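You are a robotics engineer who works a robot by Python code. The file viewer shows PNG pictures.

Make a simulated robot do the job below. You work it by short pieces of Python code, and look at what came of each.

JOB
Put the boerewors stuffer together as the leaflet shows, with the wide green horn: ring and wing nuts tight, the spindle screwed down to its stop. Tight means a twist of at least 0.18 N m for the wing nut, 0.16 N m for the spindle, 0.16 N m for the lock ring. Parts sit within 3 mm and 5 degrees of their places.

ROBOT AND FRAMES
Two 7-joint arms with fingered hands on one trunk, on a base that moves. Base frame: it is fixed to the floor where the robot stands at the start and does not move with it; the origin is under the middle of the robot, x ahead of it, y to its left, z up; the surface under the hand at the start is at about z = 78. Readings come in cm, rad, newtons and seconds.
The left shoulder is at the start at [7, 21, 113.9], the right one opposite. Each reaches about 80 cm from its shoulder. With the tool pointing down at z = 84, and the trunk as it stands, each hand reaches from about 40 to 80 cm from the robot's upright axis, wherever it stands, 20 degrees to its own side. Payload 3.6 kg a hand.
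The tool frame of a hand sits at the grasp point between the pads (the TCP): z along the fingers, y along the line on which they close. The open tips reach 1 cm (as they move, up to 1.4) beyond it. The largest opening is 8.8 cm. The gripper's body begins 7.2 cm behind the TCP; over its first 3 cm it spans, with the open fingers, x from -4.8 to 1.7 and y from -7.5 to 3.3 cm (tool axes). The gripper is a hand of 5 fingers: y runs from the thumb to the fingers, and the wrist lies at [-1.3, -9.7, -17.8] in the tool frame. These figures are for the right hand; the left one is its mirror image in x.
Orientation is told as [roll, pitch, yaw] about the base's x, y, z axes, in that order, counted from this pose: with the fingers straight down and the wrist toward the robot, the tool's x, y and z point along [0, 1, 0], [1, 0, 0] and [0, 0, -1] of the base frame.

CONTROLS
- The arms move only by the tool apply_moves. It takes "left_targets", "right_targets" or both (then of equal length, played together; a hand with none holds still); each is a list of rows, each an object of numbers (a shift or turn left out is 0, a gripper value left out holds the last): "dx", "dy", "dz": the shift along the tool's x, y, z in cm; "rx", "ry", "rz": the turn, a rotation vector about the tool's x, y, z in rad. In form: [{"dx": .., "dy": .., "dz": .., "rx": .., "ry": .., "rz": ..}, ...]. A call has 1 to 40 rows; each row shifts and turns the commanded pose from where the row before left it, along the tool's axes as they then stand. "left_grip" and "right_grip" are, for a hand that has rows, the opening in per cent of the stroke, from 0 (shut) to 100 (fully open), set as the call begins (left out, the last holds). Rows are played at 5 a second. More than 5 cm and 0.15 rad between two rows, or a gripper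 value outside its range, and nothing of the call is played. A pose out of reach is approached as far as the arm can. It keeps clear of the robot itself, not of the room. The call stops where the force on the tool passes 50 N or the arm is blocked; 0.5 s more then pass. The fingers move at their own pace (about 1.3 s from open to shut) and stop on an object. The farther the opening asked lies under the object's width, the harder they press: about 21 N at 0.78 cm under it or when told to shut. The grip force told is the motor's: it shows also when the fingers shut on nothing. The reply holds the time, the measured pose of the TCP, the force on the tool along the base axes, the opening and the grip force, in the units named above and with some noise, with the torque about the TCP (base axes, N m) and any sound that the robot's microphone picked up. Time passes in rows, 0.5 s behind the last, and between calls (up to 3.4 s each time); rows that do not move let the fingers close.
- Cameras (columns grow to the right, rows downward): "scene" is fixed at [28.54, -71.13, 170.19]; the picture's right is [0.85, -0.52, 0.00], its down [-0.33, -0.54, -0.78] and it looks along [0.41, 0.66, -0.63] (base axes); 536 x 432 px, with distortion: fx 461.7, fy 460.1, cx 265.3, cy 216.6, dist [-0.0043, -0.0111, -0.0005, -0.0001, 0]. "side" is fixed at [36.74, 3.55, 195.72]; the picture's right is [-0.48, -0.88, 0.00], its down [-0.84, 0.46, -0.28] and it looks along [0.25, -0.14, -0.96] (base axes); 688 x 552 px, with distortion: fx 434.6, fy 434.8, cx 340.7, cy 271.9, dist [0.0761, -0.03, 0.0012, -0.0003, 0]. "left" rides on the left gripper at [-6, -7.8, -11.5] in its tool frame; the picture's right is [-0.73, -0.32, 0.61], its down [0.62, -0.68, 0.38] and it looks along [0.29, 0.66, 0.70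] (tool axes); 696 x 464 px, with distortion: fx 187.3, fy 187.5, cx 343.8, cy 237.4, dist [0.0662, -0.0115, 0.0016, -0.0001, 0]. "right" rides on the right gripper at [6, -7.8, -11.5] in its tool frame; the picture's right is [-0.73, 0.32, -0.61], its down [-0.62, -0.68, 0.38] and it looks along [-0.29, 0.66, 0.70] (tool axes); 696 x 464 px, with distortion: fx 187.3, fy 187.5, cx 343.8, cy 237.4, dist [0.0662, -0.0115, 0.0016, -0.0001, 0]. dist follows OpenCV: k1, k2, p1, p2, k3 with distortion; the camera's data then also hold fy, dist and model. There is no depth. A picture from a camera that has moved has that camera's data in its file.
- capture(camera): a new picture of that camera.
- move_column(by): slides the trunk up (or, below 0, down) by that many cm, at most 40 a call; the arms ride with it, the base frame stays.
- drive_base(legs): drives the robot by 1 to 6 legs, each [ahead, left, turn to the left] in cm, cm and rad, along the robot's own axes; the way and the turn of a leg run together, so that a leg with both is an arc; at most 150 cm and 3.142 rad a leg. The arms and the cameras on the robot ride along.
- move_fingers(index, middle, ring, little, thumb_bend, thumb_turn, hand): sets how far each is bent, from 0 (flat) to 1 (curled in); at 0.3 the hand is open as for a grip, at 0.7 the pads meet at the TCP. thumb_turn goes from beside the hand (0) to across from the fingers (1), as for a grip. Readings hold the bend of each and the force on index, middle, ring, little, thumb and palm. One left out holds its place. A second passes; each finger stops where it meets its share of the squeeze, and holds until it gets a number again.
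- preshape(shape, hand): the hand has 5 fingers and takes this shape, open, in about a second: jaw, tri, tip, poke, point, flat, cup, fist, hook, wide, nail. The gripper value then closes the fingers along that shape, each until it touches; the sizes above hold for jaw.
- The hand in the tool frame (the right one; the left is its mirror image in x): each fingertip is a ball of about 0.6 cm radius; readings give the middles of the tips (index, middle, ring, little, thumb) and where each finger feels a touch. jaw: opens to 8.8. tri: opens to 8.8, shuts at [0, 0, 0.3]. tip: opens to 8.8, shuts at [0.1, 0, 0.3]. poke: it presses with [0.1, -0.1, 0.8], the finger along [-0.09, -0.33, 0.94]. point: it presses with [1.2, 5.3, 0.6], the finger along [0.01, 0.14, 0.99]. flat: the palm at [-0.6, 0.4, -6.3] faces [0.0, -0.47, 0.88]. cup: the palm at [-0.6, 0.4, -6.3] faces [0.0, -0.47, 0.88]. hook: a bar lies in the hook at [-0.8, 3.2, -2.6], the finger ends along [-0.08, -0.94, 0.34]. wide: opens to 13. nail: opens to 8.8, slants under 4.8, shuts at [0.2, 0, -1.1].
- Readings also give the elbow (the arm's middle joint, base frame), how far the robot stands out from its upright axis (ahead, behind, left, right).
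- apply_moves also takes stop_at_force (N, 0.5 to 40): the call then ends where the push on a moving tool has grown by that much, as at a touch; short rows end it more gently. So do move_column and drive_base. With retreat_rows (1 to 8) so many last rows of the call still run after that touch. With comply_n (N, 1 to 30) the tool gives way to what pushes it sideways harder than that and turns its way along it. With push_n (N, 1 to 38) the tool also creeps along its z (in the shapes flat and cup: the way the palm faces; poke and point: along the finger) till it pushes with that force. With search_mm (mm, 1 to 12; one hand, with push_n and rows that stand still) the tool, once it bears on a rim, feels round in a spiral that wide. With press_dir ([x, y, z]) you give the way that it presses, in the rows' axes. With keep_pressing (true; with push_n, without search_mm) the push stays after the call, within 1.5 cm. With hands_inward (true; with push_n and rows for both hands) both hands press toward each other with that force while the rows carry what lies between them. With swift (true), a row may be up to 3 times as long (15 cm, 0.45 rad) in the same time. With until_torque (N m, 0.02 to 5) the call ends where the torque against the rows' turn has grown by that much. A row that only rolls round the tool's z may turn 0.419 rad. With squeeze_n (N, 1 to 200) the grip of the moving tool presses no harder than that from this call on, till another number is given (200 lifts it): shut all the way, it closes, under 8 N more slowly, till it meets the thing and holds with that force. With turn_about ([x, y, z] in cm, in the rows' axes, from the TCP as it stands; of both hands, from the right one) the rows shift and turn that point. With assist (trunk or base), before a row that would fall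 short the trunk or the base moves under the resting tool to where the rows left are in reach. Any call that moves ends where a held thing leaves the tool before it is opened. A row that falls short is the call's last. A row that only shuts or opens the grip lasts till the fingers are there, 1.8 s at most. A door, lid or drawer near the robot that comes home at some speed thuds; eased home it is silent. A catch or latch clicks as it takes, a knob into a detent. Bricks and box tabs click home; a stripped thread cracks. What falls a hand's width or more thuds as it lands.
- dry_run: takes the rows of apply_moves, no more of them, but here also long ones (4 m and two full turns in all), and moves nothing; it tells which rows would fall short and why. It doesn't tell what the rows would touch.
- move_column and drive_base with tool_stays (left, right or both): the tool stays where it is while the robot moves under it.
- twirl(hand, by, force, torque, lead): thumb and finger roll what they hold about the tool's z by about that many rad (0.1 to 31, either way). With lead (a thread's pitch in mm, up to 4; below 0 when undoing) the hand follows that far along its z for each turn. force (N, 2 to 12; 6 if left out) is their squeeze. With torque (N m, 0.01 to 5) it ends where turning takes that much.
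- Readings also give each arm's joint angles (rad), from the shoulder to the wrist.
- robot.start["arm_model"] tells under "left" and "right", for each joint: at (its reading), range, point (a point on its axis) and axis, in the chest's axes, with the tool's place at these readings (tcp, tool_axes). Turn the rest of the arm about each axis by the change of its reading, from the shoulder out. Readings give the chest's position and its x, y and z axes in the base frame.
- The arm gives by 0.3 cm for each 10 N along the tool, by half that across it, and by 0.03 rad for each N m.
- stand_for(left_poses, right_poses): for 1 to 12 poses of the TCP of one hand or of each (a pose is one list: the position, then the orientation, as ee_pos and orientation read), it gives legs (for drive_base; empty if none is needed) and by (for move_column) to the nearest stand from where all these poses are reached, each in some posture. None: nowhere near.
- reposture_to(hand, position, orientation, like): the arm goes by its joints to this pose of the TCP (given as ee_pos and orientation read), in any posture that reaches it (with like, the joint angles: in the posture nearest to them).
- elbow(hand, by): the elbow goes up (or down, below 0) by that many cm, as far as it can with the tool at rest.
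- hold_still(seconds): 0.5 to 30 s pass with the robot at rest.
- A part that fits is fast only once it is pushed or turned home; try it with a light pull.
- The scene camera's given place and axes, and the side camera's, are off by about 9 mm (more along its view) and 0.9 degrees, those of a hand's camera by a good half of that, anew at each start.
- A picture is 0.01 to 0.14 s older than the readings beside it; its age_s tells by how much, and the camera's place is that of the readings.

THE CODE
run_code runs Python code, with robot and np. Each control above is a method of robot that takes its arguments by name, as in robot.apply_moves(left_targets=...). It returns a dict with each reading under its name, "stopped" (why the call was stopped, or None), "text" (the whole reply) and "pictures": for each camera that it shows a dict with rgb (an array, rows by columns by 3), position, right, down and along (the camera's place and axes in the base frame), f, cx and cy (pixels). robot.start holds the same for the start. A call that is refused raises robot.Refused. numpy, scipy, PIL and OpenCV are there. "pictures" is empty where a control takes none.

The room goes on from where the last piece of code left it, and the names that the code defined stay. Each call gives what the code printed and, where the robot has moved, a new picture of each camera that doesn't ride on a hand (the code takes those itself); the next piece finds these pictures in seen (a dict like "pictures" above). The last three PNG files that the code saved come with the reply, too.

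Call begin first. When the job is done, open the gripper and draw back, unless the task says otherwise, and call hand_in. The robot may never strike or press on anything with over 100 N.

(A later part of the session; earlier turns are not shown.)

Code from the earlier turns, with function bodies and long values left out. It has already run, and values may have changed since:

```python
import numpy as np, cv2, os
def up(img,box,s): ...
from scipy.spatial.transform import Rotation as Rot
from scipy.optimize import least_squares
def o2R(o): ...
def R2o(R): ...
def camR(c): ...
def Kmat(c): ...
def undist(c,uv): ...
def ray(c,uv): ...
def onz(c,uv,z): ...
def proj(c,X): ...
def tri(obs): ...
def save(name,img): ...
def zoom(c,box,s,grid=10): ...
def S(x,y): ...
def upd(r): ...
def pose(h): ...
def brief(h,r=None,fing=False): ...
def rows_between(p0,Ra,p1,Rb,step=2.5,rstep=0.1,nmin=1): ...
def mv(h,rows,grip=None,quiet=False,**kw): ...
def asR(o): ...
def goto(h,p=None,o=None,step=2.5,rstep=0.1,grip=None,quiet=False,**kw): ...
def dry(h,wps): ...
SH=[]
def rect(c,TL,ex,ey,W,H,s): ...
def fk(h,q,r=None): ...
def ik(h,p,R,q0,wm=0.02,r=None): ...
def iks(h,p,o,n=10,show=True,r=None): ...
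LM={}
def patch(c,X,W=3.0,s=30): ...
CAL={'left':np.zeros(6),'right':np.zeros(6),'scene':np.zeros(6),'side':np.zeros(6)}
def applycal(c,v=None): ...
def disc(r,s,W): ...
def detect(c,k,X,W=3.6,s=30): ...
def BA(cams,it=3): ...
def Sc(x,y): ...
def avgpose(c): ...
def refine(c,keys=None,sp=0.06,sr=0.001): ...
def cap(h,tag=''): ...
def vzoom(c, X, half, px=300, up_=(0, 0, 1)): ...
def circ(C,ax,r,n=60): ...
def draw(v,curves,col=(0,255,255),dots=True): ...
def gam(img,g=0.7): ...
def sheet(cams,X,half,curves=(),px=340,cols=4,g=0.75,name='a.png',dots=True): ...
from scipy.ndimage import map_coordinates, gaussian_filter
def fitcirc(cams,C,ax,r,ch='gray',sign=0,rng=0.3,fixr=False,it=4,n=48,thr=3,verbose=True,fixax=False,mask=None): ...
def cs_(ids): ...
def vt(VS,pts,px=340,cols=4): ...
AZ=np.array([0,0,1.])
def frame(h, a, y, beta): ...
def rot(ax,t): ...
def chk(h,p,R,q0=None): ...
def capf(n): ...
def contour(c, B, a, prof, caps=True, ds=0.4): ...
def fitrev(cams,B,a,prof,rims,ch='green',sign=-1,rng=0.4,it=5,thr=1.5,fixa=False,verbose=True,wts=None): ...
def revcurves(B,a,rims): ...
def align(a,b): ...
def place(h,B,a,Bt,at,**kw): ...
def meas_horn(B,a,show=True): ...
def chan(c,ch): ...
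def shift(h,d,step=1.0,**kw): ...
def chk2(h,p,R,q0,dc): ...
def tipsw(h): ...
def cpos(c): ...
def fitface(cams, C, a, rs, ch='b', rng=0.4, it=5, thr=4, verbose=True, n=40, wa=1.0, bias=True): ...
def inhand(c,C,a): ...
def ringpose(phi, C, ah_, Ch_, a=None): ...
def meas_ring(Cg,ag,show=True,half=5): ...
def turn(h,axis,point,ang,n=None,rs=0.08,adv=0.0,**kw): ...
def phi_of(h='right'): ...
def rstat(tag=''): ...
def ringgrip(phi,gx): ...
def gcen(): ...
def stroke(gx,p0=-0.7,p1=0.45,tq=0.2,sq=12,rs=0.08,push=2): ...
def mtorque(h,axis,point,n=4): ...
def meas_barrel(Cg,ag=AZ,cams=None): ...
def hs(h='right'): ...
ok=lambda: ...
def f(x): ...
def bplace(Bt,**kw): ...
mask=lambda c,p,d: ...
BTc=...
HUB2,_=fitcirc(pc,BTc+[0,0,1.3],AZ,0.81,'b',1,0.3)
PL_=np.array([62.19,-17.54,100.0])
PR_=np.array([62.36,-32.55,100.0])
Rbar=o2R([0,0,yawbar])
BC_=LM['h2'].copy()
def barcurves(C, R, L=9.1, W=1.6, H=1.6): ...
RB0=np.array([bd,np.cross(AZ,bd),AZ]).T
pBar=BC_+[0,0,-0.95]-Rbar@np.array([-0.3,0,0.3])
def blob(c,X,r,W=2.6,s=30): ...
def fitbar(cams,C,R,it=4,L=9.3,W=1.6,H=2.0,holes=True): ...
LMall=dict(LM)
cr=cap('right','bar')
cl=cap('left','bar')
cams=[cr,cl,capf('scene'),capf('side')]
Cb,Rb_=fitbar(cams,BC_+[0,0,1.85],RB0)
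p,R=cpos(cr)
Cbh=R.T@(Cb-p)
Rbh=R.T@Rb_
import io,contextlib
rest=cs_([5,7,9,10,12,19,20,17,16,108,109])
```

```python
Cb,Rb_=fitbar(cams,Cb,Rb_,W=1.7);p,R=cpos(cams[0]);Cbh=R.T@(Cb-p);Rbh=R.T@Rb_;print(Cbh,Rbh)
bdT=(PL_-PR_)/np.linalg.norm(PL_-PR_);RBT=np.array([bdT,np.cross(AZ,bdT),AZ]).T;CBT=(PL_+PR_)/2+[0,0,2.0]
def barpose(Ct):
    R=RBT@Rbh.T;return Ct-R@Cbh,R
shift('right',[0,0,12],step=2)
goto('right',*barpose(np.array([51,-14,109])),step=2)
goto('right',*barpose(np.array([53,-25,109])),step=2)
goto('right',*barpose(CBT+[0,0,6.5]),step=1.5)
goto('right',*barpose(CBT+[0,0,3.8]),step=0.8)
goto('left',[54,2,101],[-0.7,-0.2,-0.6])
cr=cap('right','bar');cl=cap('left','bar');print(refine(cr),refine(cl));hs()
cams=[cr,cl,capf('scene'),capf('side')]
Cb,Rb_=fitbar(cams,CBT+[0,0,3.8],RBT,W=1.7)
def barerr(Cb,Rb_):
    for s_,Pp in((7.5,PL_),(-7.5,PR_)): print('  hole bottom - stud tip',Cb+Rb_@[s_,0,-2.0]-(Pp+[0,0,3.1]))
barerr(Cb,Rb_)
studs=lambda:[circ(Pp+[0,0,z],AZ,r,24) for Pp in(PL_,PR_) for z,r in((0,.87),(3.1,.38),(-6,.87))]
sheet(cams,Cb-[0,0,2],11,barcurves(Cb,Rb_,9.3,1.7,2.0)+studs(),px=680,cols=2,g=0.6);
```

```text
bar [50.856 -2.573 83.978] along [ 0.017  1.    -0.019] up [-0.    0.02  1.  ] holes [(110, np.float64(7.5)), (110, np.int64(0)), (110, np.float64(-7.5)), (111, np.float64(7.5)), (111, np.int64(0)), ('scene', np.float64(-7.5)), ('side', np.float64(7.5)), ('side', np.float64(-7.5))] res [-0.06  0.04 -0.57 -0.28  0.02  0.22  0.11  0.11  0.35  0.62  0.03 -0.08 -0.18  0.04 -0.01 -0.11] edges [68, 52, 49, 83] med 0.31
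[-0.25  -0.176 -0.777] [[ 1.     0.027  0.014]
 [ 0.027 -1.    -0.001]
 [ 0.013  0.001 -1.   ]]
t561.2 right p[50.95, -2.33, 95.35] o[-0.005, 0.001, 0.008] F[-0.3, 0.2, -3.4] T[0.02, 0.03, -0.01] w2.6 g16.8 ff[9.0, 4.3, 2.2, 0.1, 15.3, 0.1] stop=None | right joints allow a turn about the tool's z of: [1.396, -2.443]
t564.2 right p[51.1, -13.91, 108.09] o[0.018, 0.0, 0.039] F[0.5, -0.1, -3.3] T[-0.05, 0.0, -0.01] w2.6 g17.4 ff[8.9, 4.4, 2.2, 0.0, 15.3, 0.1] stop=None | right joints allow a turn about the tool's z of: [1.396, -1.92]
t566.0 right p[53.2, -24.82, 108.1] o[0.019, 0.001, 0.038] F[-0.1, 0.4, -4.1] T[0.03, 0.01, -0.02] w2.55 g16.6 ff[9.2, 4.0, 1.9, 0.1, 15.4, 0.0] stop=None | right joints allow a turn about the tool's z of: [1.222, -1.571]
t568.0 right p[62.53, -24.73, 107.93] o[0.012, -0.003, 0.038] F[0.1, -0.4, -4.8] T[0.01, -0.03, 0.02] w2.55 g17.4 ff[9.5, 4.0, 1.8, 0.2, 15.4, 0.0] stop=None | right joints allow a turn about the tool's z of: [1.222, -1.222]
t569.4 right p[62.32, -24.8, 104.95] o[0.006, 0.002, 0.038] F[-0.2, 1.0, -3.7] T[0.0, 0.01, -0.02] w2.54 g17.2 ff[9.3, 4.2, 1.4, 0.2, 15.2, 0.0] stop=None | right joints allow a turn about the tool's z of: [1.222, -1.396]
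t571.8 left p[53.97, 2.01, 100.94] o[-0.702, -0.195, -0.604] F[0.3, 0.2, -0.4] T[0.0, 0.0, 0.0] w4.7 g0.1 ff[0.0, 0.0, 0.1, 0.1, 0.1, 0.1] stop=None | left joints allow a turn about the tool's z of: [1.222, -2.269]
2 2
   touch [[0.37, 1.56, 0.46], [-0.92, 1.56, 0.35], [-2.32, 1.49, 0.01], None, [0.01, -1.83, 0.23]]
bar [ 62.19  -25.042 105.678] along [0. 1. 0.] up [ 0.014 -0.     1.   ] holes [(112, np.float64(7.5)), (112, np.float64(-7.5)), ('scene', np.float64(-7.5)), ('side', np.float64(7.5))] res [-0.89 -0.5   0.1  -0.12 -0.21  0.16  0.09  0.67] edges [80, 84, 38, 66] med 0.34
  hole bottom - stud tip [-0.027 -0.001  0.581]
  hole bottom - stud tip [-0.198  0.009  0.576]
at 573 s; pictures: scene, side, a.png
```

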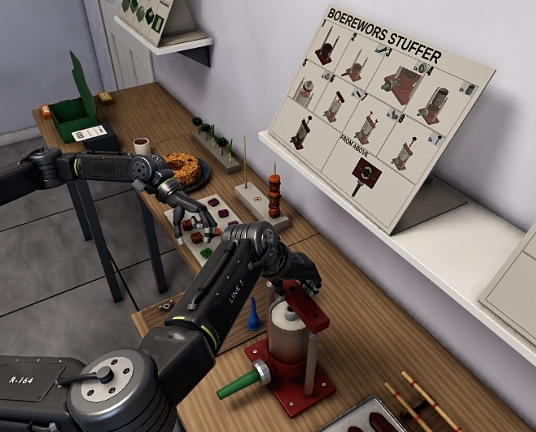

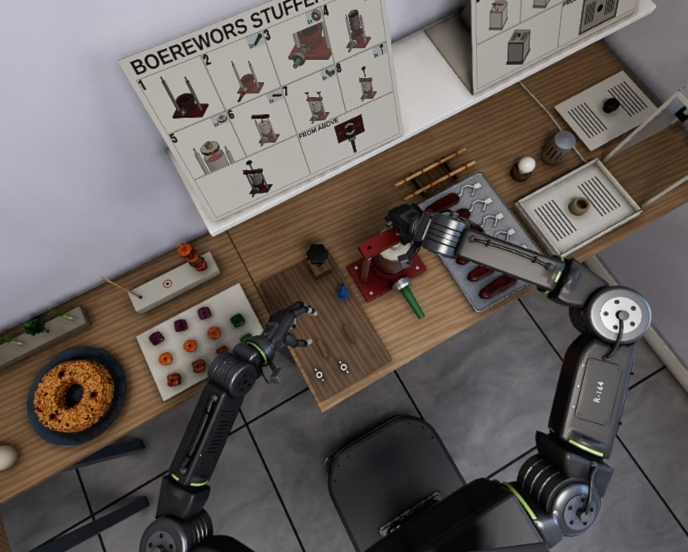

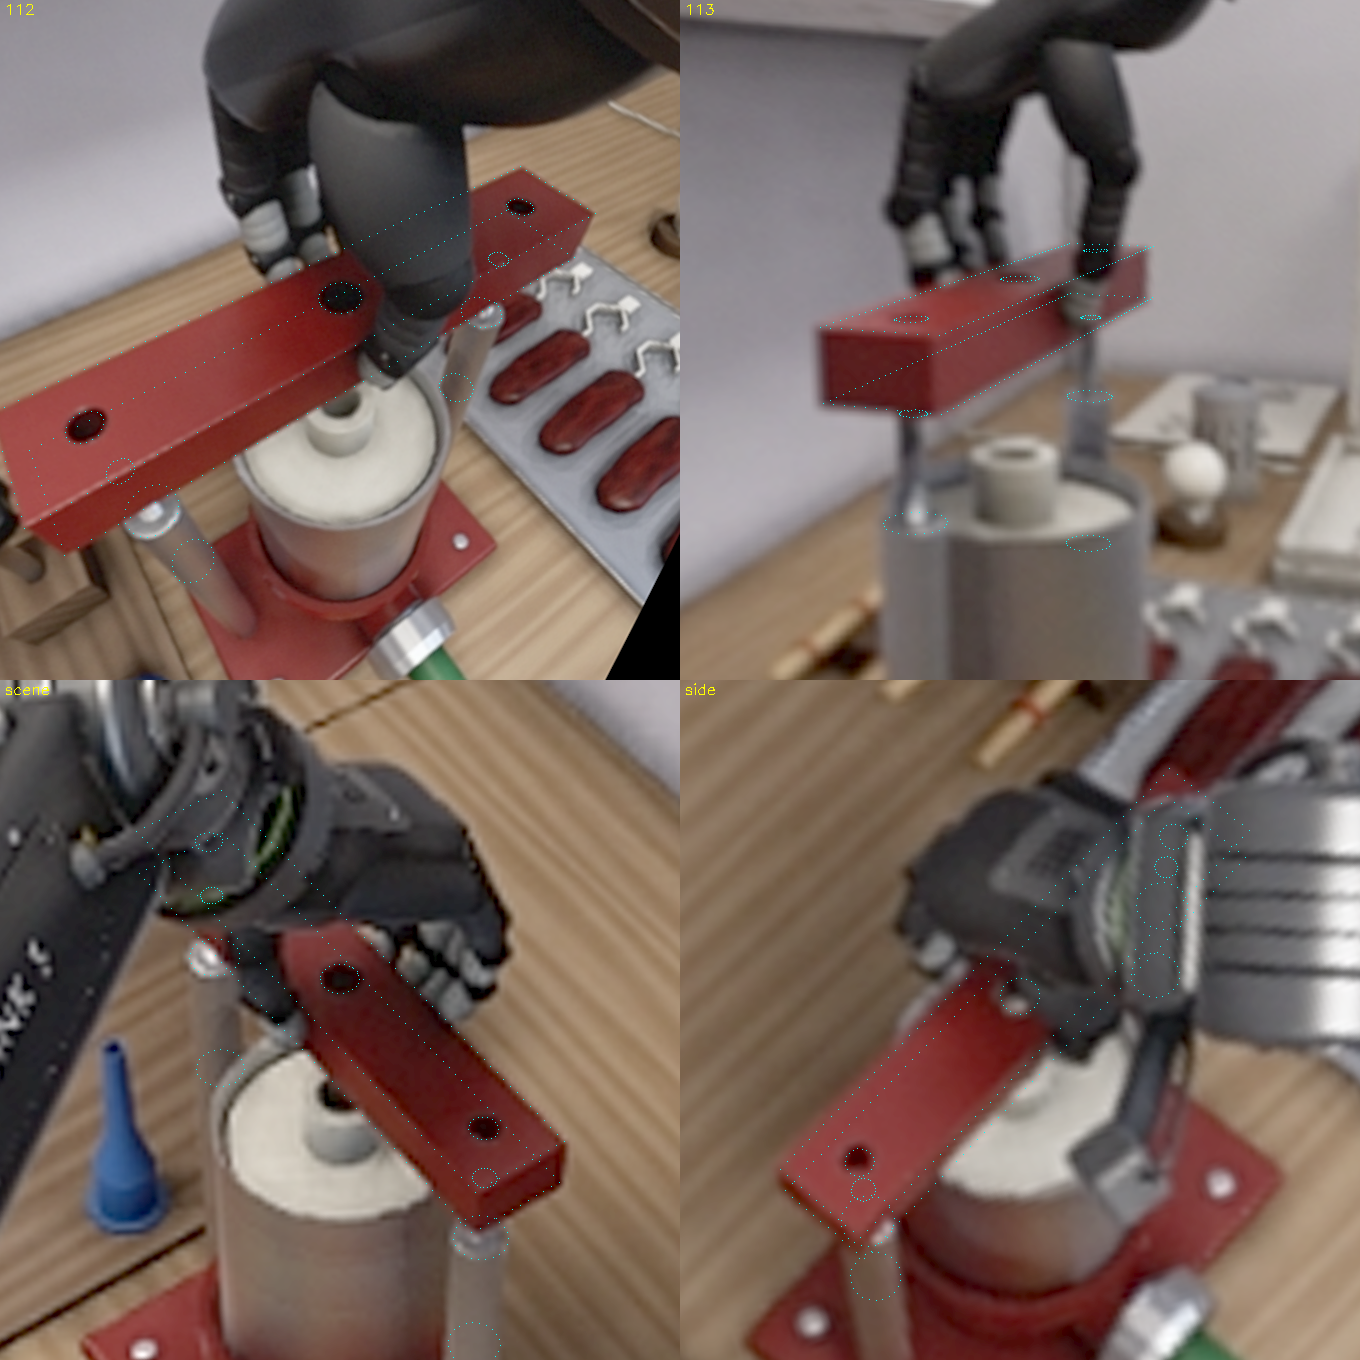

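```python
def edgepts(c,items,ch,sign,rng,thr=3):
    im=chan(c,ch);E=[]
    for p,tg,out in items:
        q=(p-c['position'])@camR(c)
        if q[2]<2 or np.hypot(q[0],q[1])/q[2]>2.0: continue
        u0,u1,u2=proj(c,[p,p+0.02*tg,p+0.02*out]);t2=u1-u0;nn=np.array([t2[1],-t2[0]])/np.linalg.norm(t2)
        if nn@(u2-u0)<0: nn=-nn
        Lp=max(2.0,(nn@(u2-u0))/0.02*rng);ts=np.linspace(-Lp,Lp,21);uv=u0+ts[:,None]*nn
        if uv.min()<2 or uv[:,0].max()>im.shape[1]-3 or uv[:,1].max()>im.shape[0]-3: continue
        pr=map_coordinates(im,[uv[:,1],uv[:,0]],order=1);g=np.gradient(gaussian_filter(pr,1.2,mode='nearest'),ts);g=np.abs(g) if sign==0 else sign*g;j=g.argmax()
        if j<2 or j>18 or g[j]<thr: continue
        w=np.clip(g-0.6*g[j],0,None);w[np.abs(np.arange(21)-j)>4]=0;t=(w*ts).sum()/w.sum();E.append(np.r_[p,u0+t*nn,nn])
    return E
def anchor(c,extra=None,verbose=False,sp=0.08,sr=0.0015,ztop=-0.3):
    applycal(c);v=np.zeros(6)
    keys=[k for k in LM if k[0]=='s']
    for it in range(3):
        ob=[(k,uv) for k in keys for uv in [detect(c,k,LM[k],W=2.6)] if uv is not None]
        items=[]
        for Pp in(PL_,PR_):
            for s_,r_,d,tg in contour(c,Pp-[0,0,8],AZ,[(0,0.88),(8+ztop,0.88)],ds=0.4): items.append((Pp-[0,0,8]+s_*AZ+r_*d,AZ,d))
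        E=edgepts(c,items,'metal',-1,0.25,2)
        E+=edgepts(c,[(BTc+4.45*d,np.cross(AZ,d),d) for d in circ([0,0,0],AZ,1,50)],'b',-1,0.2,4)
        E+=edgepts(c,[(HUB2+0.83*d,np.cross(AZ,d),d) for d in circ([0,0,0],AZ,1,20)],'b',1,0.2,6)
        if extra: E+=extra(c)
        M=np.array(E).reshape(-1,7)
        def f(v):
            applycal(c,CAL[c['name']]+v)
            o=[(proj(c,LM[k])[0]-uv)*1.5 for k,uv in ob]+[((proj(c,M[:,:3])-M[:,3:5])*M[:,5:7]).sum(1)]
            return np.r_[np.concatenate(o),v[:3]/sp*0.5,v[3:]/sr*0.5]
        s=least_squares(f,v,loss='soft_l1',f_scale=0.4,x_scale=[1,1,1,.03,.03,.03]);v=s.x;f(v)
    c['dv']=v
    if verbose: print(c['id'],len(ob),len(M),v,'med %.2f'%np.median(np.abs(s.fun)))
    return c
for c in cams: anchor(c,verbose=True)
Cb,Rb_=fitbar(cams,Cb,Rb_,W=1.7);barerr(Cb,Rb_)
def barmove(Cb,Rb_,Ct,**kw):
    p,R=pose('right');D=RBT@Rb_.T
    return goto('right',Ct+D@(p-Cb),D@R,**kw)
barmove(Cb,Rb_,CBT+[0,0,3.4],step=0.2,rstep=0.01)
cr=cap('right','bar');cl=cap('left','bar');cams=[anchor(c) for c in [cr,cl,capf('scene'),capf('side')]]
Cb,Rb_=fitbar(cams,CBT+[0,0,3.4],RBT,W=1.7);barerr(Cb,Rb_)
```

```text
112 2 88 [ 0.042 -0.034  0.048 -0.    -0.001 -0.001] med 0.34
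113 1 120 [ 0.024 -0.006  0.105  0.     0.     0.001] med 0.43
scene 3 109 [ 0.013  0.082 -0.    -0.     0.001  0.001] med 0.39
side 3 113 [-0.025  0.004 -0.037  0.001  0.     0.012] med 0.36
bar [ 62.261 -25.089 105.607] along [0.    1.    0.001] up [ 0.012 -0.001  1.   ] holes [(112, np.float64(7.5)), (112, np.float64(-7.5)), ('scene', np.float64(-7.5)), ('side', np.float64(7.5))] res [-0.29  0.14 -0.06  0.08 -0.1  -0.17 -0.27  0.26] edges [80, 85, 38, 67] med 0.23
  hole bottom - stud tip [ 0.051 -0.046  0.518]
  hole bottom - stud tip [-0.126 -0.036  0.496]
t574.2 right p[62.46, -24.73, 104.78] o[0.009, -0.009, 0.047] F[-0.2, -0.4, -3.6] T[-0.02, 0.02, -0.01] w2.54 g16.5 ff[9.4, 4.2, 1.4, 0.2, 15.2, 0.0] stop=None | right joints allow a turn about the tool's z of: [1.396, -1.396]
bar [ 62.314 -24.942 105.428] along [-0.009  1.     0.003] up [-0.003 -0.003  1.   ] holes [(114, np.float64(7.5)), (114, np.float64(-7.5)), ('scene', np.float64(-7.5)), ('side', np.float64(7.5))] res [-0.04  0.57 -0.26  0.16  0.   -0.29 -0.09  0.15] edges [82, 97, 40, 64] med 0.29
  hole bottom - stud tip [0.065 0.104 0.351]
  hole bottom - stud tip [0.027 0.115 0.304]
at 575 s; pictures: scene, side
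```

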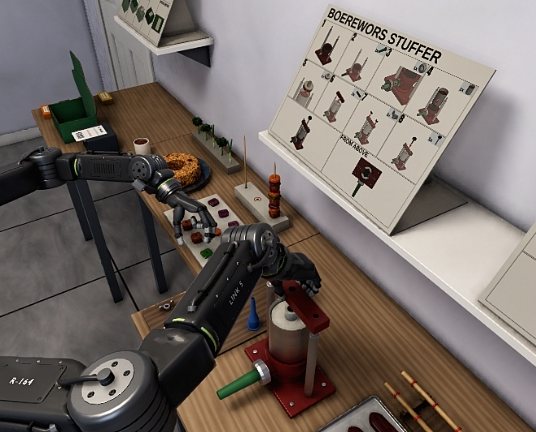

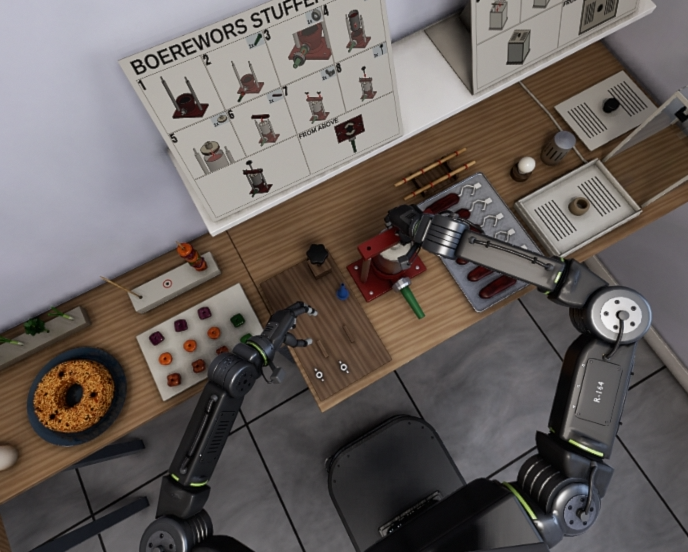

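```python
shift('right',[-0.04,-0.11,-0.1],step=0.1)
z0=pose('right')[0][2]
r=shift('right',[0,0,-1.2],step=0.08,stop_at_force=2.5);print('sunk',z0-pose('right')[0][2])
cr=cap('right','bar');cl=cap('left','bar');cams=[anchor(c) for c in [cr,cl,capf('scene'),capf('side')]];brief('right')
p,R=cpos(cr)
Cb,Rb_=fitbar(cams,p+R@Cbh,R@Rbh,W=1.7);barerr(Cb,Rb_)
sheet(cams[:2],Cb-[0,0,2],11,barcurves(Cb,Rb_,9.3,1.7,2.0)+studs(),px=680,cols=2,g=0.6);
```

```text
t576.1 right p[62.36, -24.72, 104.61] o[0.009, -0.009, 0.047] F[-0.1, 0.0, -3.7] T[-0.02, -0.02, 0.01] w2.54 g17.1 ff[9.4, 4.1, 1.8, 0.4, 15.8, 0.1] stop=None | right joints allow a turn about the tool's z of: [1.396, -1.396]
t579.7 right p[62.34, -24.75, 103.55] o[0.009, -0.009, 0.047] F[0.2, -2.0, -3.2] T[-0.02, -0.03, -0.01] w2.52 g17.1 ff[9.2, 4.1, 2.1, 0.3, 15.4, 0.0] stop=None | right joints allow a turn about the tool's z of: [1.396, -1.396]
sunk 1.0600000000000023
t580.7 right p[62.34, -24.77, 103.53] o[0.009, -0.009, 0.047] F[0.35, -0.9, -3.65] T[0.0, -0.01, 0.04] w2.52 g16.4 ff[8.9, 4.0, 2.1, 0.4, 15.3, 0.0] stop=None
bar [ 62.226 -24.978 104.202] along [-0.014  0.999  0.032] up [-0.    -0.031  1.   ] holes [(116, np.float64(7.5)), (116, np.float64(-7.5)), ('scene', np.float64(-7.5)), ('side', np.float64(7.5))] res [-0.56  0.1  -0.48  0.01 -0.19 -0.36  0.01  0.07] edges [77, 95, 39, 67] med 0.25
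  hole bottom - stud tip [-0.067  0.119 -0.66 ]
  hole bottom - stud tip [-0.029  0.138 -1.134]
at 581 s; pictures: scene, side, a.png
```

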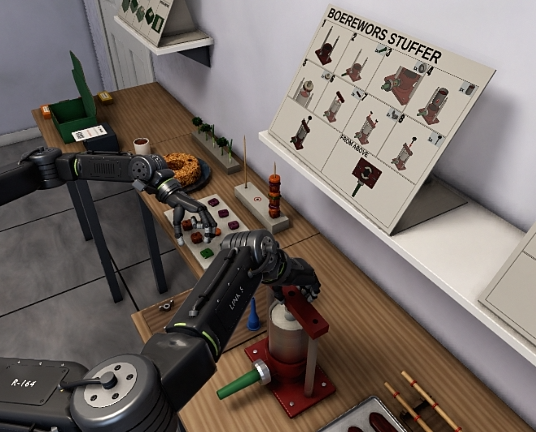

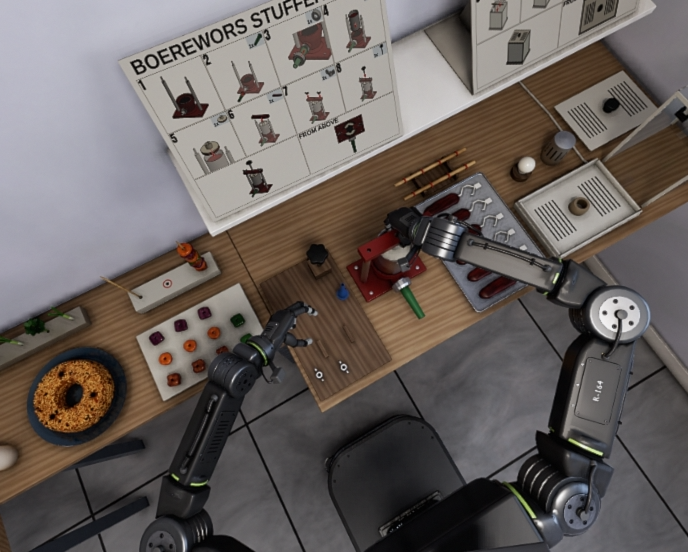

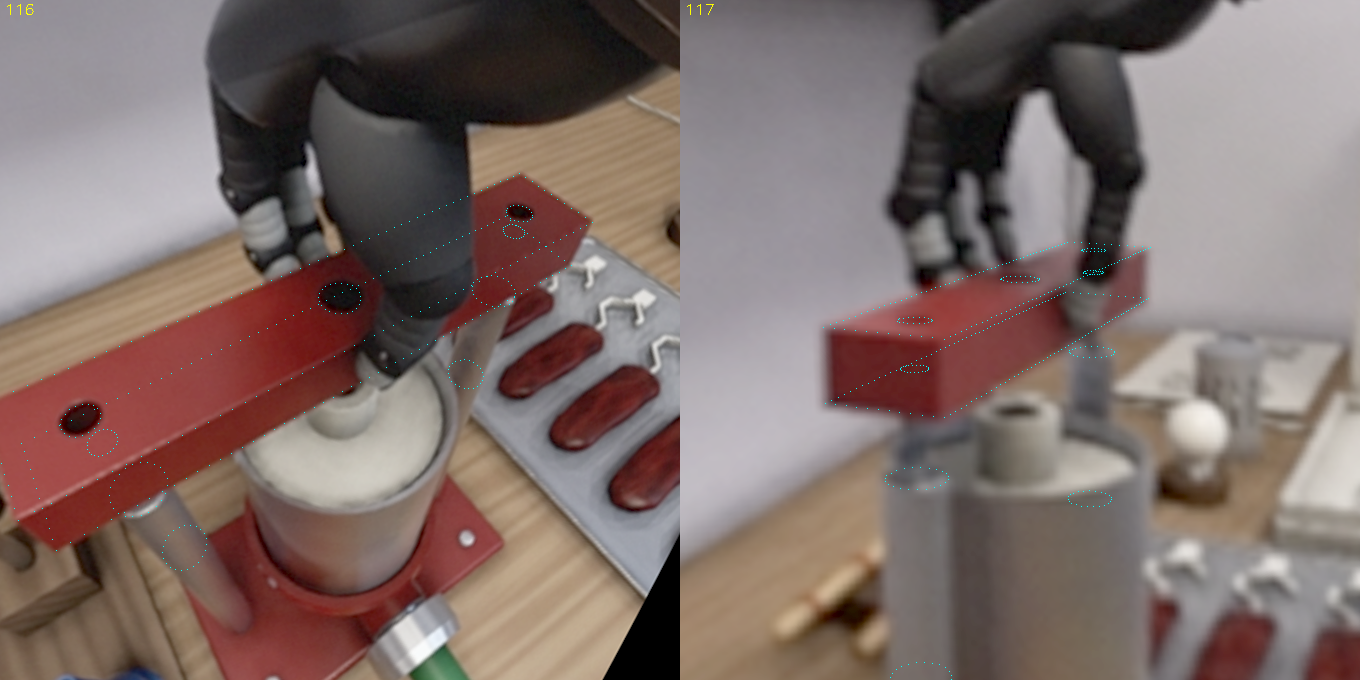

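```python
p,R=pose('right');D=align(Rb_[:,2],AZ)
goto('right',Cb+[0.03,-0.07,-0.3]+D@(p-Cb),D@R,step=0.1,rstep=0.01)
z0=pose('right')[0][2]
r=shift('right',[0,0,-2.4],step=0.12,stop_at_force=6);print('sunk',z0-pose('right')[0][2])
cr=cap('right','bar');cl=cap('left','bar');cams=[anchor(c) for c in [cr,cl,capf('scene'),capf('side')]];brief('right')
p,R=cpos(cr)
Cb,Rb_=fitbar(cams,p+R@Cbh,RBT,W=1.7);barerr(Cb,Rb_)
sheet(cams[:2],Cb-[0,0,2],11,barcurves(Cb,Rb_,9.3,1.7,2.0)+studs(),px=680,cols=2,g=0.6);
```

```text
t581.8 right p[62.4, -24.9, 103.35] o[-0.018, -0.006, 0.049] F[0.1, 0.0, -3.8] T[0.01, 0.02, -0.03] w2.51 g17.5 ff[9.2, 3.9, 2.0, 0.2, 15.5, 0.0] stop=None | right joints allow a turn about the tool's z of: [1.396, -1.396]
t586.1 right p[62.47, -24.78, 101.68] o[-0.019, -0.008, 0.048] F[-1.6, -0.1, -1.3] T[-0.04, 0.0, 0.0] w2.44 g16.8 ff[9.2, 4.1, 2.2, 2.0, 16.0, 0.1] stop=stopped in row 19 (right hand): the force on the tool changed by as much as was asked; the commanded pose now lies on the row's line, as far along as the tool got | right joints allow a turn about the tool's z of: [1.396, -1.396] / stopped in row 19 (right hand): the force on the tool changed by as much as was asked; the commanded pose now lies on the row's line, as far along as the tool got
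sunk 1.6699999999999875
t587.1 right p[62.47, -24.78, 101.69] o[-0.019, -0.008, 0.048] F[-0.12, 0.38, -2.34] T[-0.05, -0.04, -0.04] w2.44 g17.3 ff[9.2, 4.4, 1.5, 1.8, 15.9, 0.0] stop=None
bar [ 62.261 -25.003 102.358] along [ 0.     1.    -0.009] up [0.013 0.009 1.   ] holes [] res [] edges [77, 82, 36, 70] med 0.33
  hole bottom - stud tip [ 0.048  0.018 -2.812]
  hole bottom - stud tip [-0.129  0.029 -2.671]
at 587 s; pictures: scene, side, a.png
```

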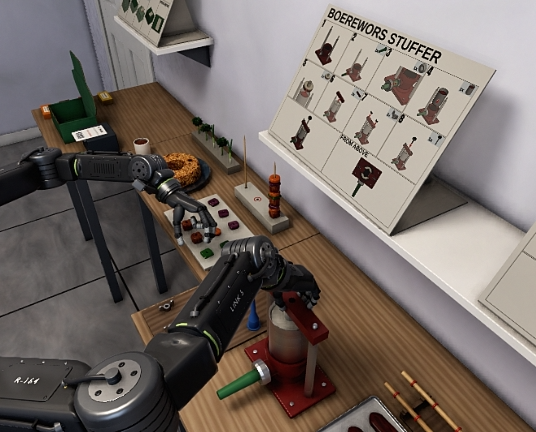

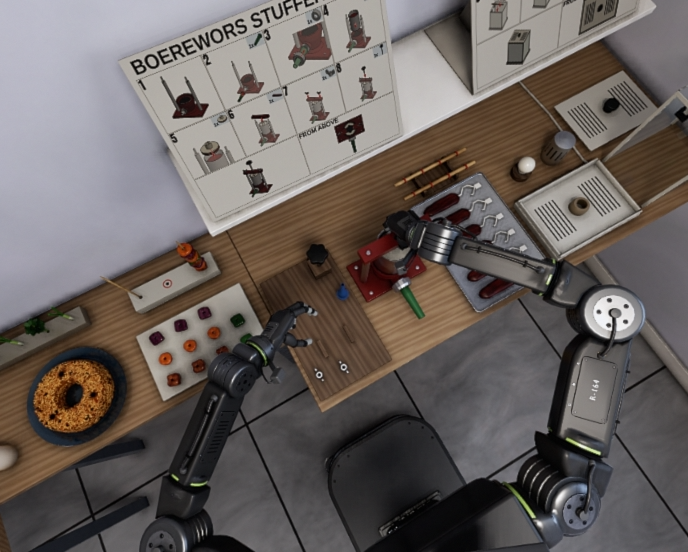

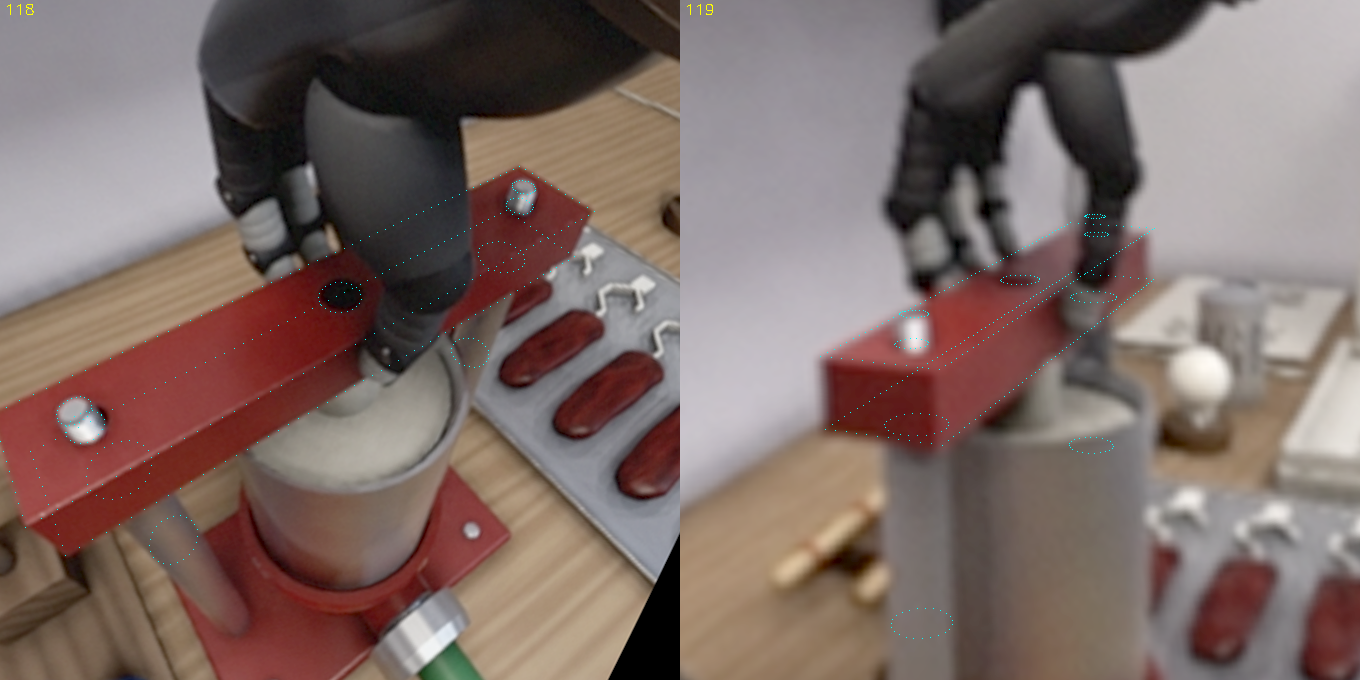

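```python
z0=pose('right')[0][2]
r=shift('right',[0,0,-0.5],step=0.08,stop_at_force=8);upd(robot.hold_still(seconds=0.6));brief('right');print('sunk',z0-pose('right')[0][2])
mv('right',[{},{}],grip=0,squeeze_n=4,quiet=True)
mv('right',[{},{}],grip=58)
shift('right',[0,0,6],step=1.0)
c1=anchor(cap('right','bar'))
goto('right',[52,-32,101],[0.2,-0.6,0.8]);c2=anchor(cap('right','bar'))
cams=[c1,c2]+[anchor(c) for c in [cap('left','bar'),capf('scene'),capf('side')]]
for H in(2.0,2.2): Cb,Rb_=fitbar(cams,CBT+[0,0,0.1],RBT,W=1.7,H=H);barerr(Cb,Rb_)
sheet(cams[:4],Cb-[0,0,2],11,barcurves(Cb,Rb_,9.3,1.7,2.2)+studs(),px=680,cols=2,g=0.6);
```

```text
t589.3 right p[62.42, -24.81, 101.68] o[-0.027, -0.01, 0.051] F[0.4, 0.8, -1.5] T[-0.06, -0.02, -0.03] w2.46 g16.7 ff[9.3, 4.5, 2.3, 2.7, 16.5, 0.1] stop=stopped in row 7 (right hand): the force on the tool changed by as much as was asked; the commanded pose now lies on the row's line, as far along as the tool got | right joints allow a turn about the tool's z of: [1.396, -1.396] / stopped in row 7 (right hand): the force on the tool changed by as much as was asked; the commanded pose now lies on the row's line, as far along as the tool got
t589.9 right p[62.39, -24.98, 101.61] o[-0.027, -0.01, 0.051] F[0.31, 0.11, -1.81] T[-0.06, -0.05, -0.01] w2.46 g17.1 ff[9.4, 4.5, 2.3, 3.7, 16.3, 0.1] stop=None
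sunk 0.0799999999999983
t592.3 right p[62.34, -24.92, 101.56] o[-0.026, -0.009, 0.052] F[0.25, -0.06, 0.15] T[0.0, -0.01, 0.02] w5.25 g0.1 ff[0.0, 0.1, 0.0, 0.0, 0.1, 0.0] stop=None | right joints allow a turn about the tool's z of: [1.396, -1.396]
t594.1 right p[62.46, -24.94, 107.58] o[-0.026, -0.009, 0.052] F[-0.5, 0.1, 0.3] T[-0.03, -0.03, -0.02] w5.26 g0.2 ff[0.0, 0.0, 0.0, 0.0, 0.0, 0.0] stop=None | right joints allow a turn about the tool's z of: [1.222, -1.222]
t597.4 right p[51.98, -32.1, 100.99] o[0.204, -0.606, 0.799] F[-0.4, 0.6, -0.4] T[0.01, 0.02, -0.02] w5.26 g0.0 ff[0.1, 0.0, 0.0, 0.0, 0.0, 0.0] stop=None | right joints allow a turn about the tool's z of: [0.349, -0.698]
bar [ 62.207 -25.142 102.309] along [-0.022  1.     0.007] up [ 0.001 -0.007  1.   ] holes [(120, np.int64(0)), (122, np.int64(0)), ('scene', np.int64(0)), ('side', np.int64(0))] res [-0.04  0.02  0.85 -0.43 -0.05 -0.17  0.58  0.28] edges [98, 57, 116, 117, 117] med 0.23
  hole bottom - stud tip [-0.149 -0.089 -2.737]
  hole bottom - stud tip [ 0.006 -0.075 -2.846]
bar [ 62.21  -25.125 102.353] along [-0.022  1.     0.007] up [-0.017 -0.007  1.   ] holes [(120, np.int64(0)), ('scene', np.int64(0)), ('side', np.int64(0))] res [ 0.08 -0.2  -0.07 -0.38  0.53  0.23] edges [96, 57, 116, 117, 116] med 0.35
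  hole bottom - stud tip [-0.112 -0.073 -2.697]
  hole bottom - stud tip [ 0.049 -0.059 -2.796]
at 598 s; pictures: scene, side, a.png
```

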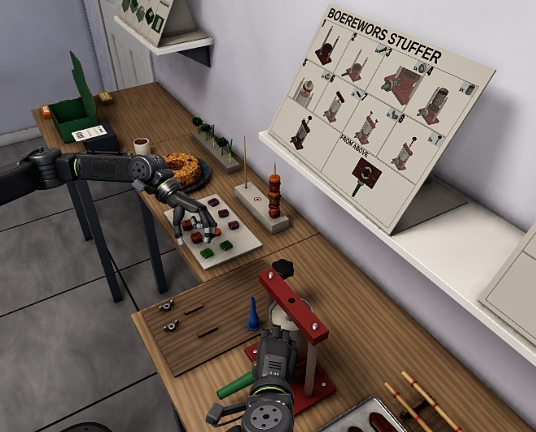

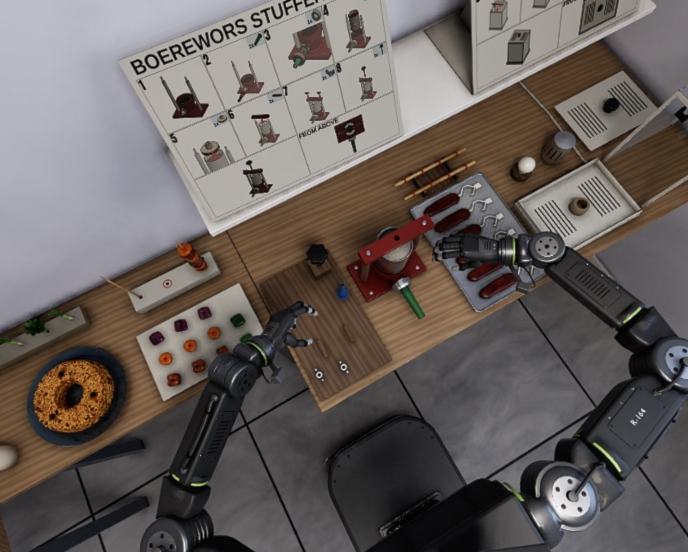

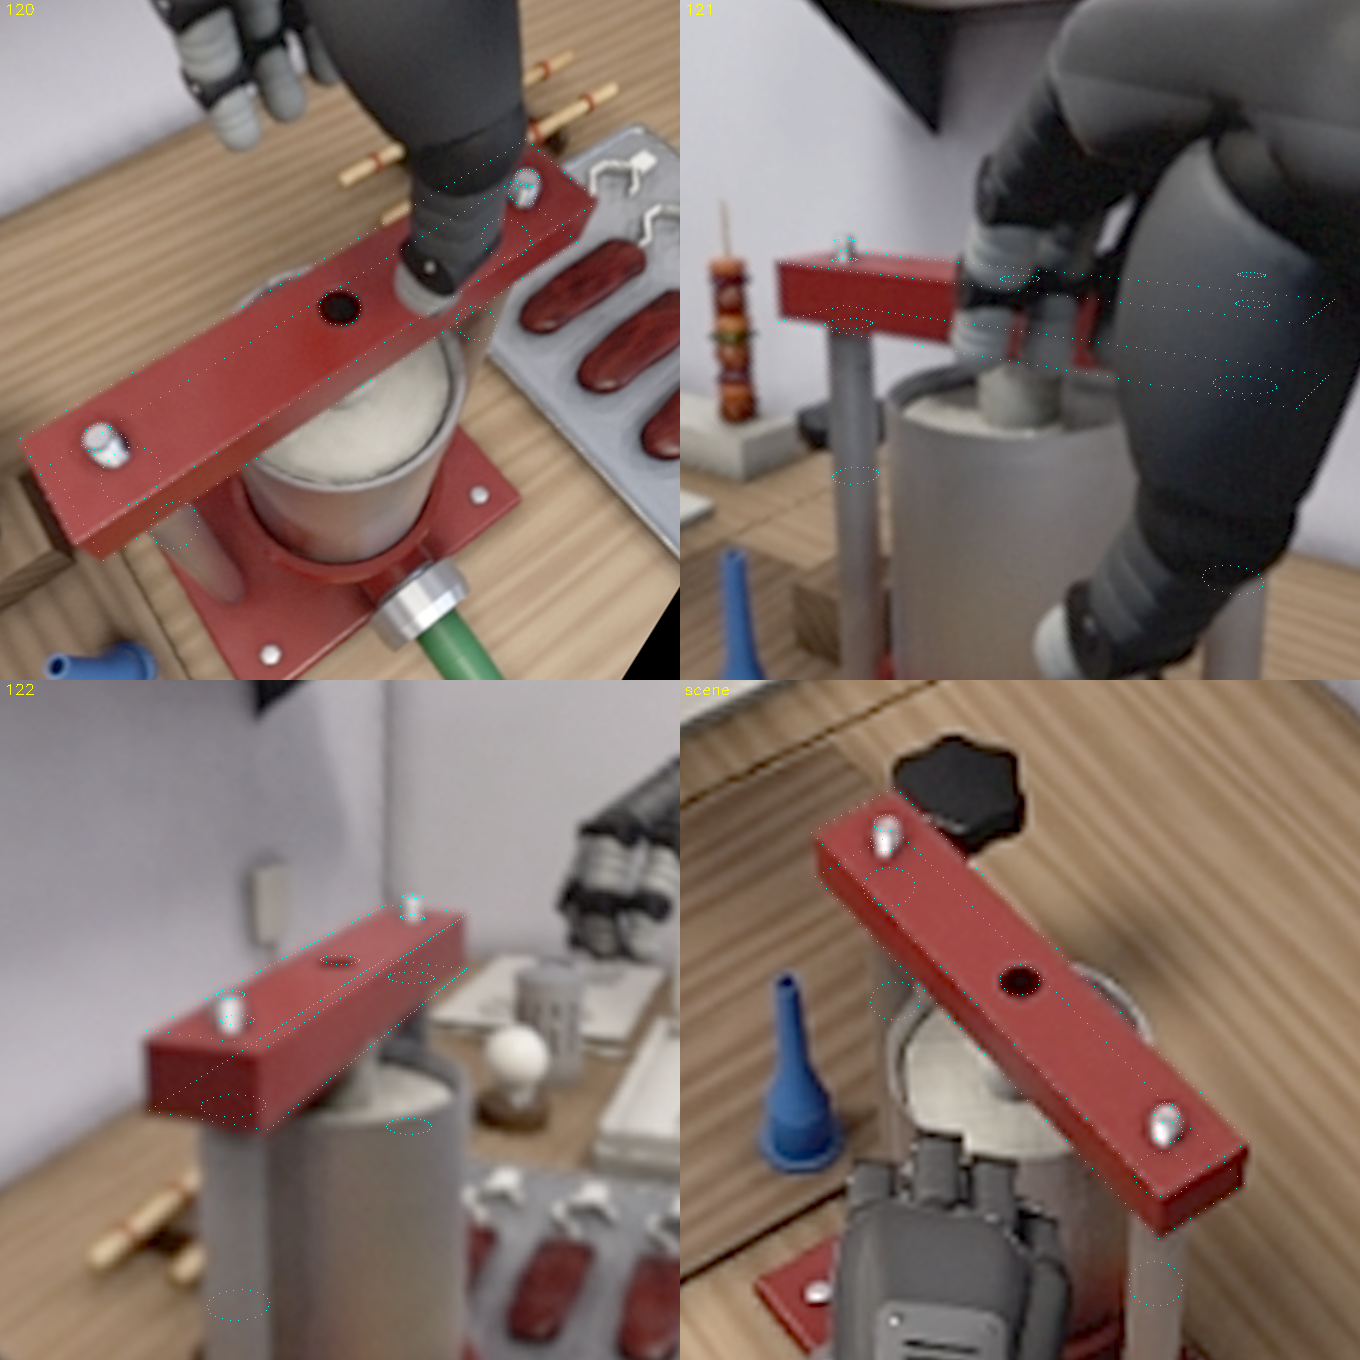

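```python
CBAR=np.array([62.21,-25.13,102.3])
nc=cs_([108,110,53,55,17,5,6,8,9,10,18,111])
VA=sheet(nc,LM['nB'],3,name='a.png',g=0.6)
def topview(c,X,W=6,s=50): return gam(patch(c,X,W,s),0.7)
save('b.png',np.vstack([np.hstack([topview(SH[i],LM[k]+[0,0,dz],6,40) for i in [8,9,10,108,23]]) for k in['nA','nB'] for dz in[0,1.0]]))
```

```text
at 598 s; pictures: a.png, b.png
```

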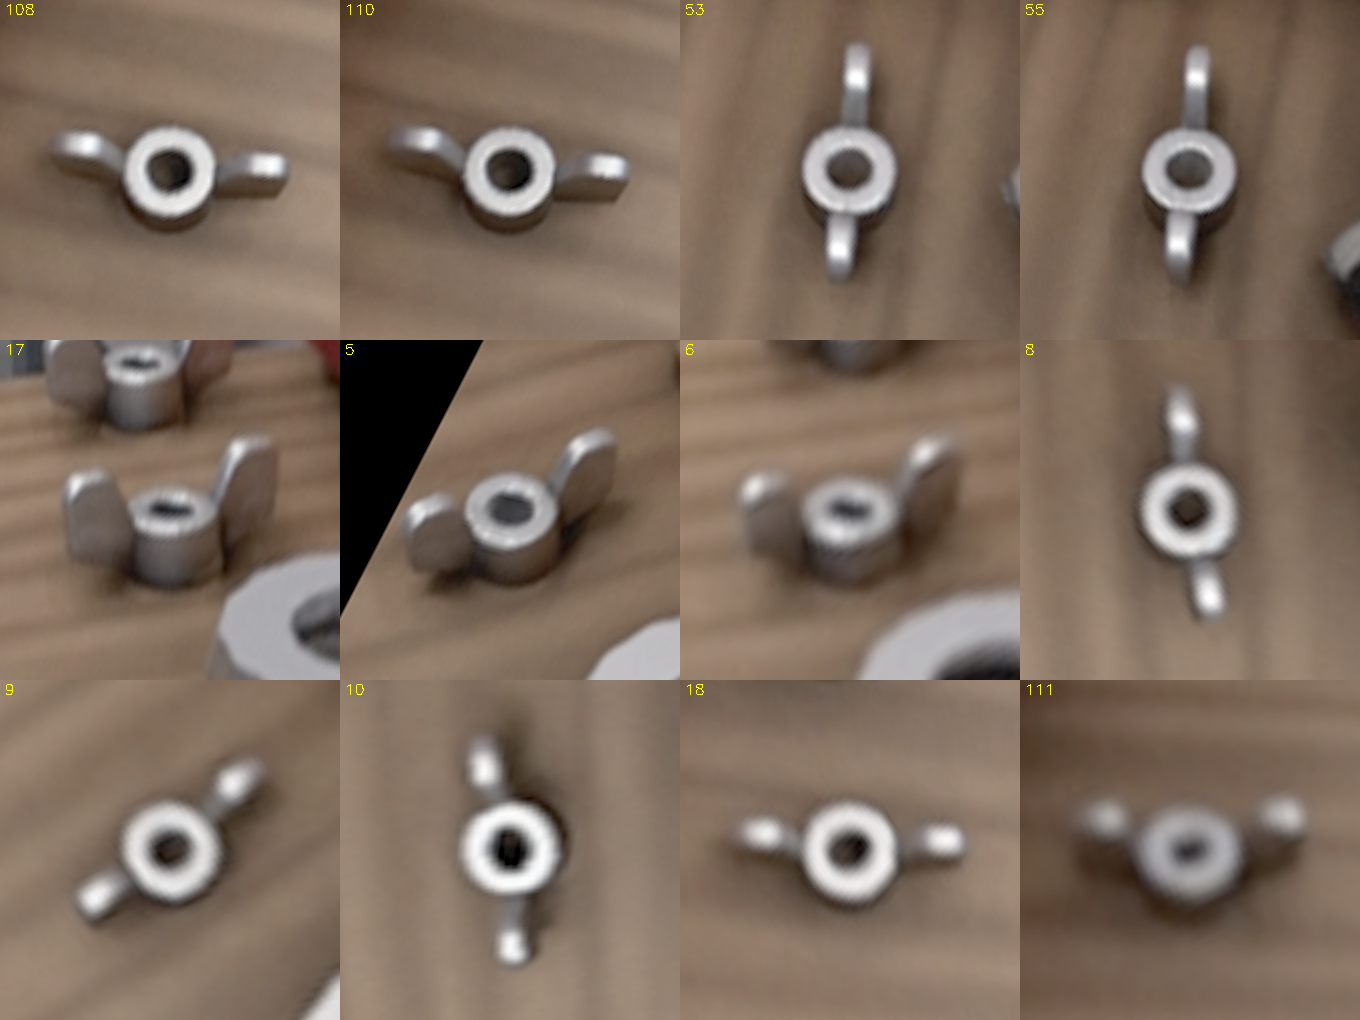

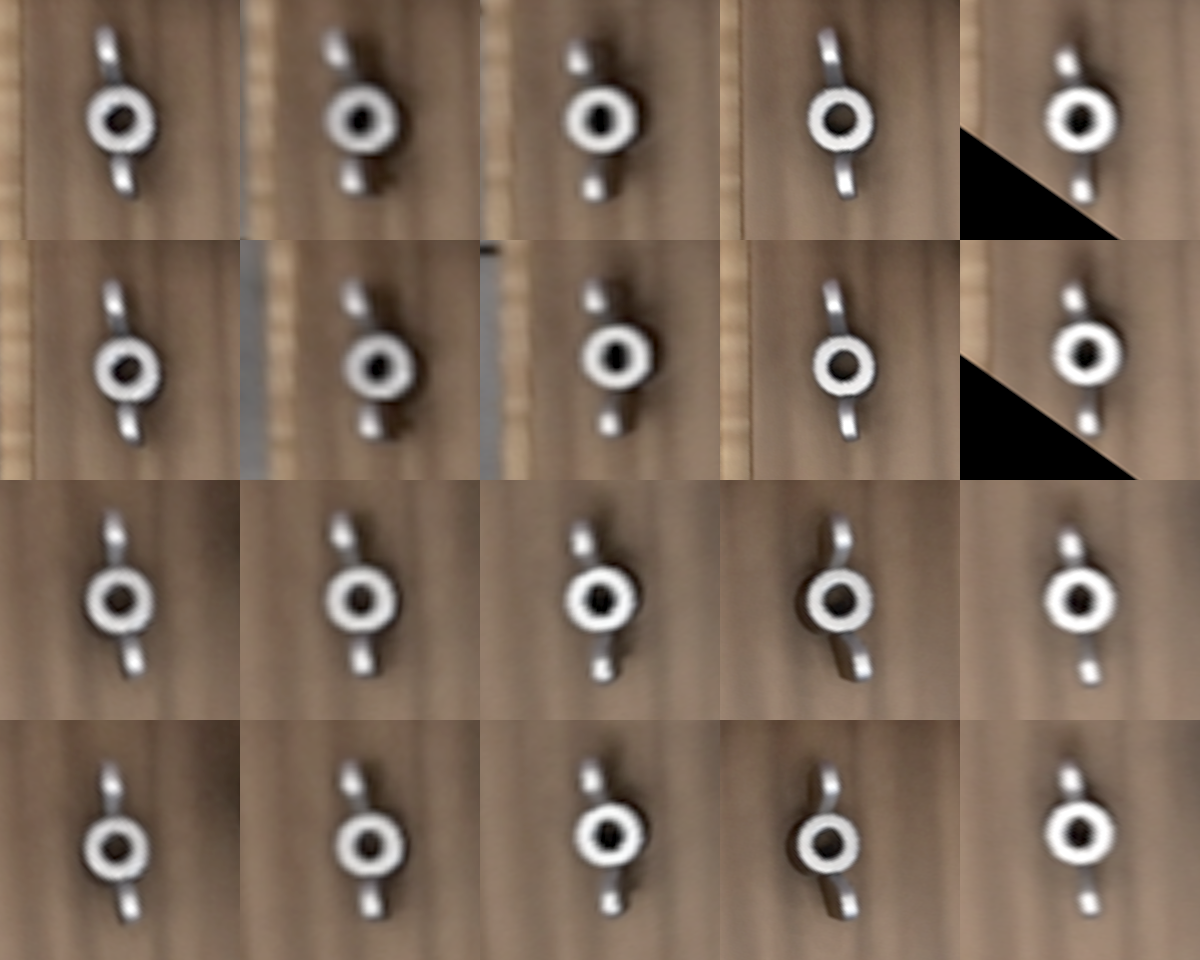

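```python
goto('left',[48,24,102],[-0.4,0,-0.4])
upd(robot.preshape(shape='tri',hand='right'))
Rn=o2R([0,0,0.135+np.pi/2]);NB=LM['nB'].copy();NA=LM['nA'].copy()
pN=NB+[0,0,-0.45]-Rn@np.array([0,-0.08,0.3])
wps=[([47,-20,100],[0,0,1.0]),(pN+[0,0,12],Rn),(pN+[0,0,2.5],Rn)]
d=dry('right',wps+[(pN,Rn)])
if 'short' not in d['text']:
    for p,R in wps: goto('right',p,R,grip=34)
    brief('right',fing=True)
    cr=cap('right','nut');cl=cap('left','nut');print(refine(cr),refine(cl),cpos(cr)[0],pN)
    sheet([cr,cl],NB+[0,0,1],4.5,[circ(NB,AZ,0.8)]+[circ(t,AZ,0.6,16) for t in tipsw('right')[[0,1,4]]],px=600,cols=2,g=0.6)
```

```text
t600.9 left p[48.06, 24.12, 101.99] o[-0.402, -0.003, -0.404] F[0.3, 0.0, -0.9] T[-0.04, 0.01, 0.0] w4.7 g0.0 ff[0.1, 0.0, 0.1, 0.0, 0.0, 0.0] stop=None | left joints allow a turn about the tool's z of: [1.047, -1.92]
6 rows: every row is in reach
right fingertips at the last pose, as now bent (base frame): [[42.9, 3.5, 79.4], [44.3, 3.8, 79.3], [46.4, -1.7, 83.9], [47.4, -1.6, 84.4], [44.9, -6.2, 79.6]]
t604.4 right p[47.12, -20.11, 99.95] o[-0.005, 0.004, 0.998] F[0.2, 0.4, -0.3] T[0.0, 0.05, -0.01] w3.01 g0.1 ff[0.0, 0.0, 0.0, 0.0, 0.1, 0.0] stop=None | right joints allow a turn about the tool's z of: [2.618, -1.396]
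t607.5 right p[44.1, -1.0, 91.88] o[0.004, -0.005, 1.707] F[-0.9, 0.0, -0.2] T[0.03, 0.01, 0.01] w3.01 g0.1 ff[0.0, 0.0, 0.0, 0.1, 0.1, 0.1] stop=None | right joints allow a turn about the tool's z of: [3.491, -1.396]
t608.7 right p[44.05, -1.16, 82.3] o[0.002, 0.001, 1.707] F[-0.2, 0.7, -0.6] T[0.03, -0.01, -0.01] w3.01 g0.0 ff[0.1, 0.0, 0.1, 0.1, 0.0, 0.1] stop=None | right joints allow a turn about the tool's z of: [3.491, -1.745]
t608.7 right p[44.05, -1.16, 82.3] o[0.002, 0.001, 1.707] F[-0.2, 0.7, -0.6] T[0.03, -0.01, -0.01] w3.01 g0.0 ff[0.1, 0.0, 0.1, 0.1, 0.0, 0.1] stop=None | right joints allow a turn about the tool's z of: [3.491, -1.745]
   tips[[0.66, 2.01, 0.31], [-0.77, 2.06, 0.33], [-2.13, -0.54, -4.71], [-3.07, -0.71, -5.21], [-0.07, -2.16, 0.28]] bend[0.56, 0.57, 0.95, 0.96, 0.56, 1.0] q[1.37, 0.585, -1.759, 1.731, 1.787, -0.775, -0.745] elbow[33.58, -35.49, 108.44]
0 2 [44.099 -1.183 82.246] [44.107 -1.145 79.8  ]
at 610 s; pictures: scene, side, a.png
```

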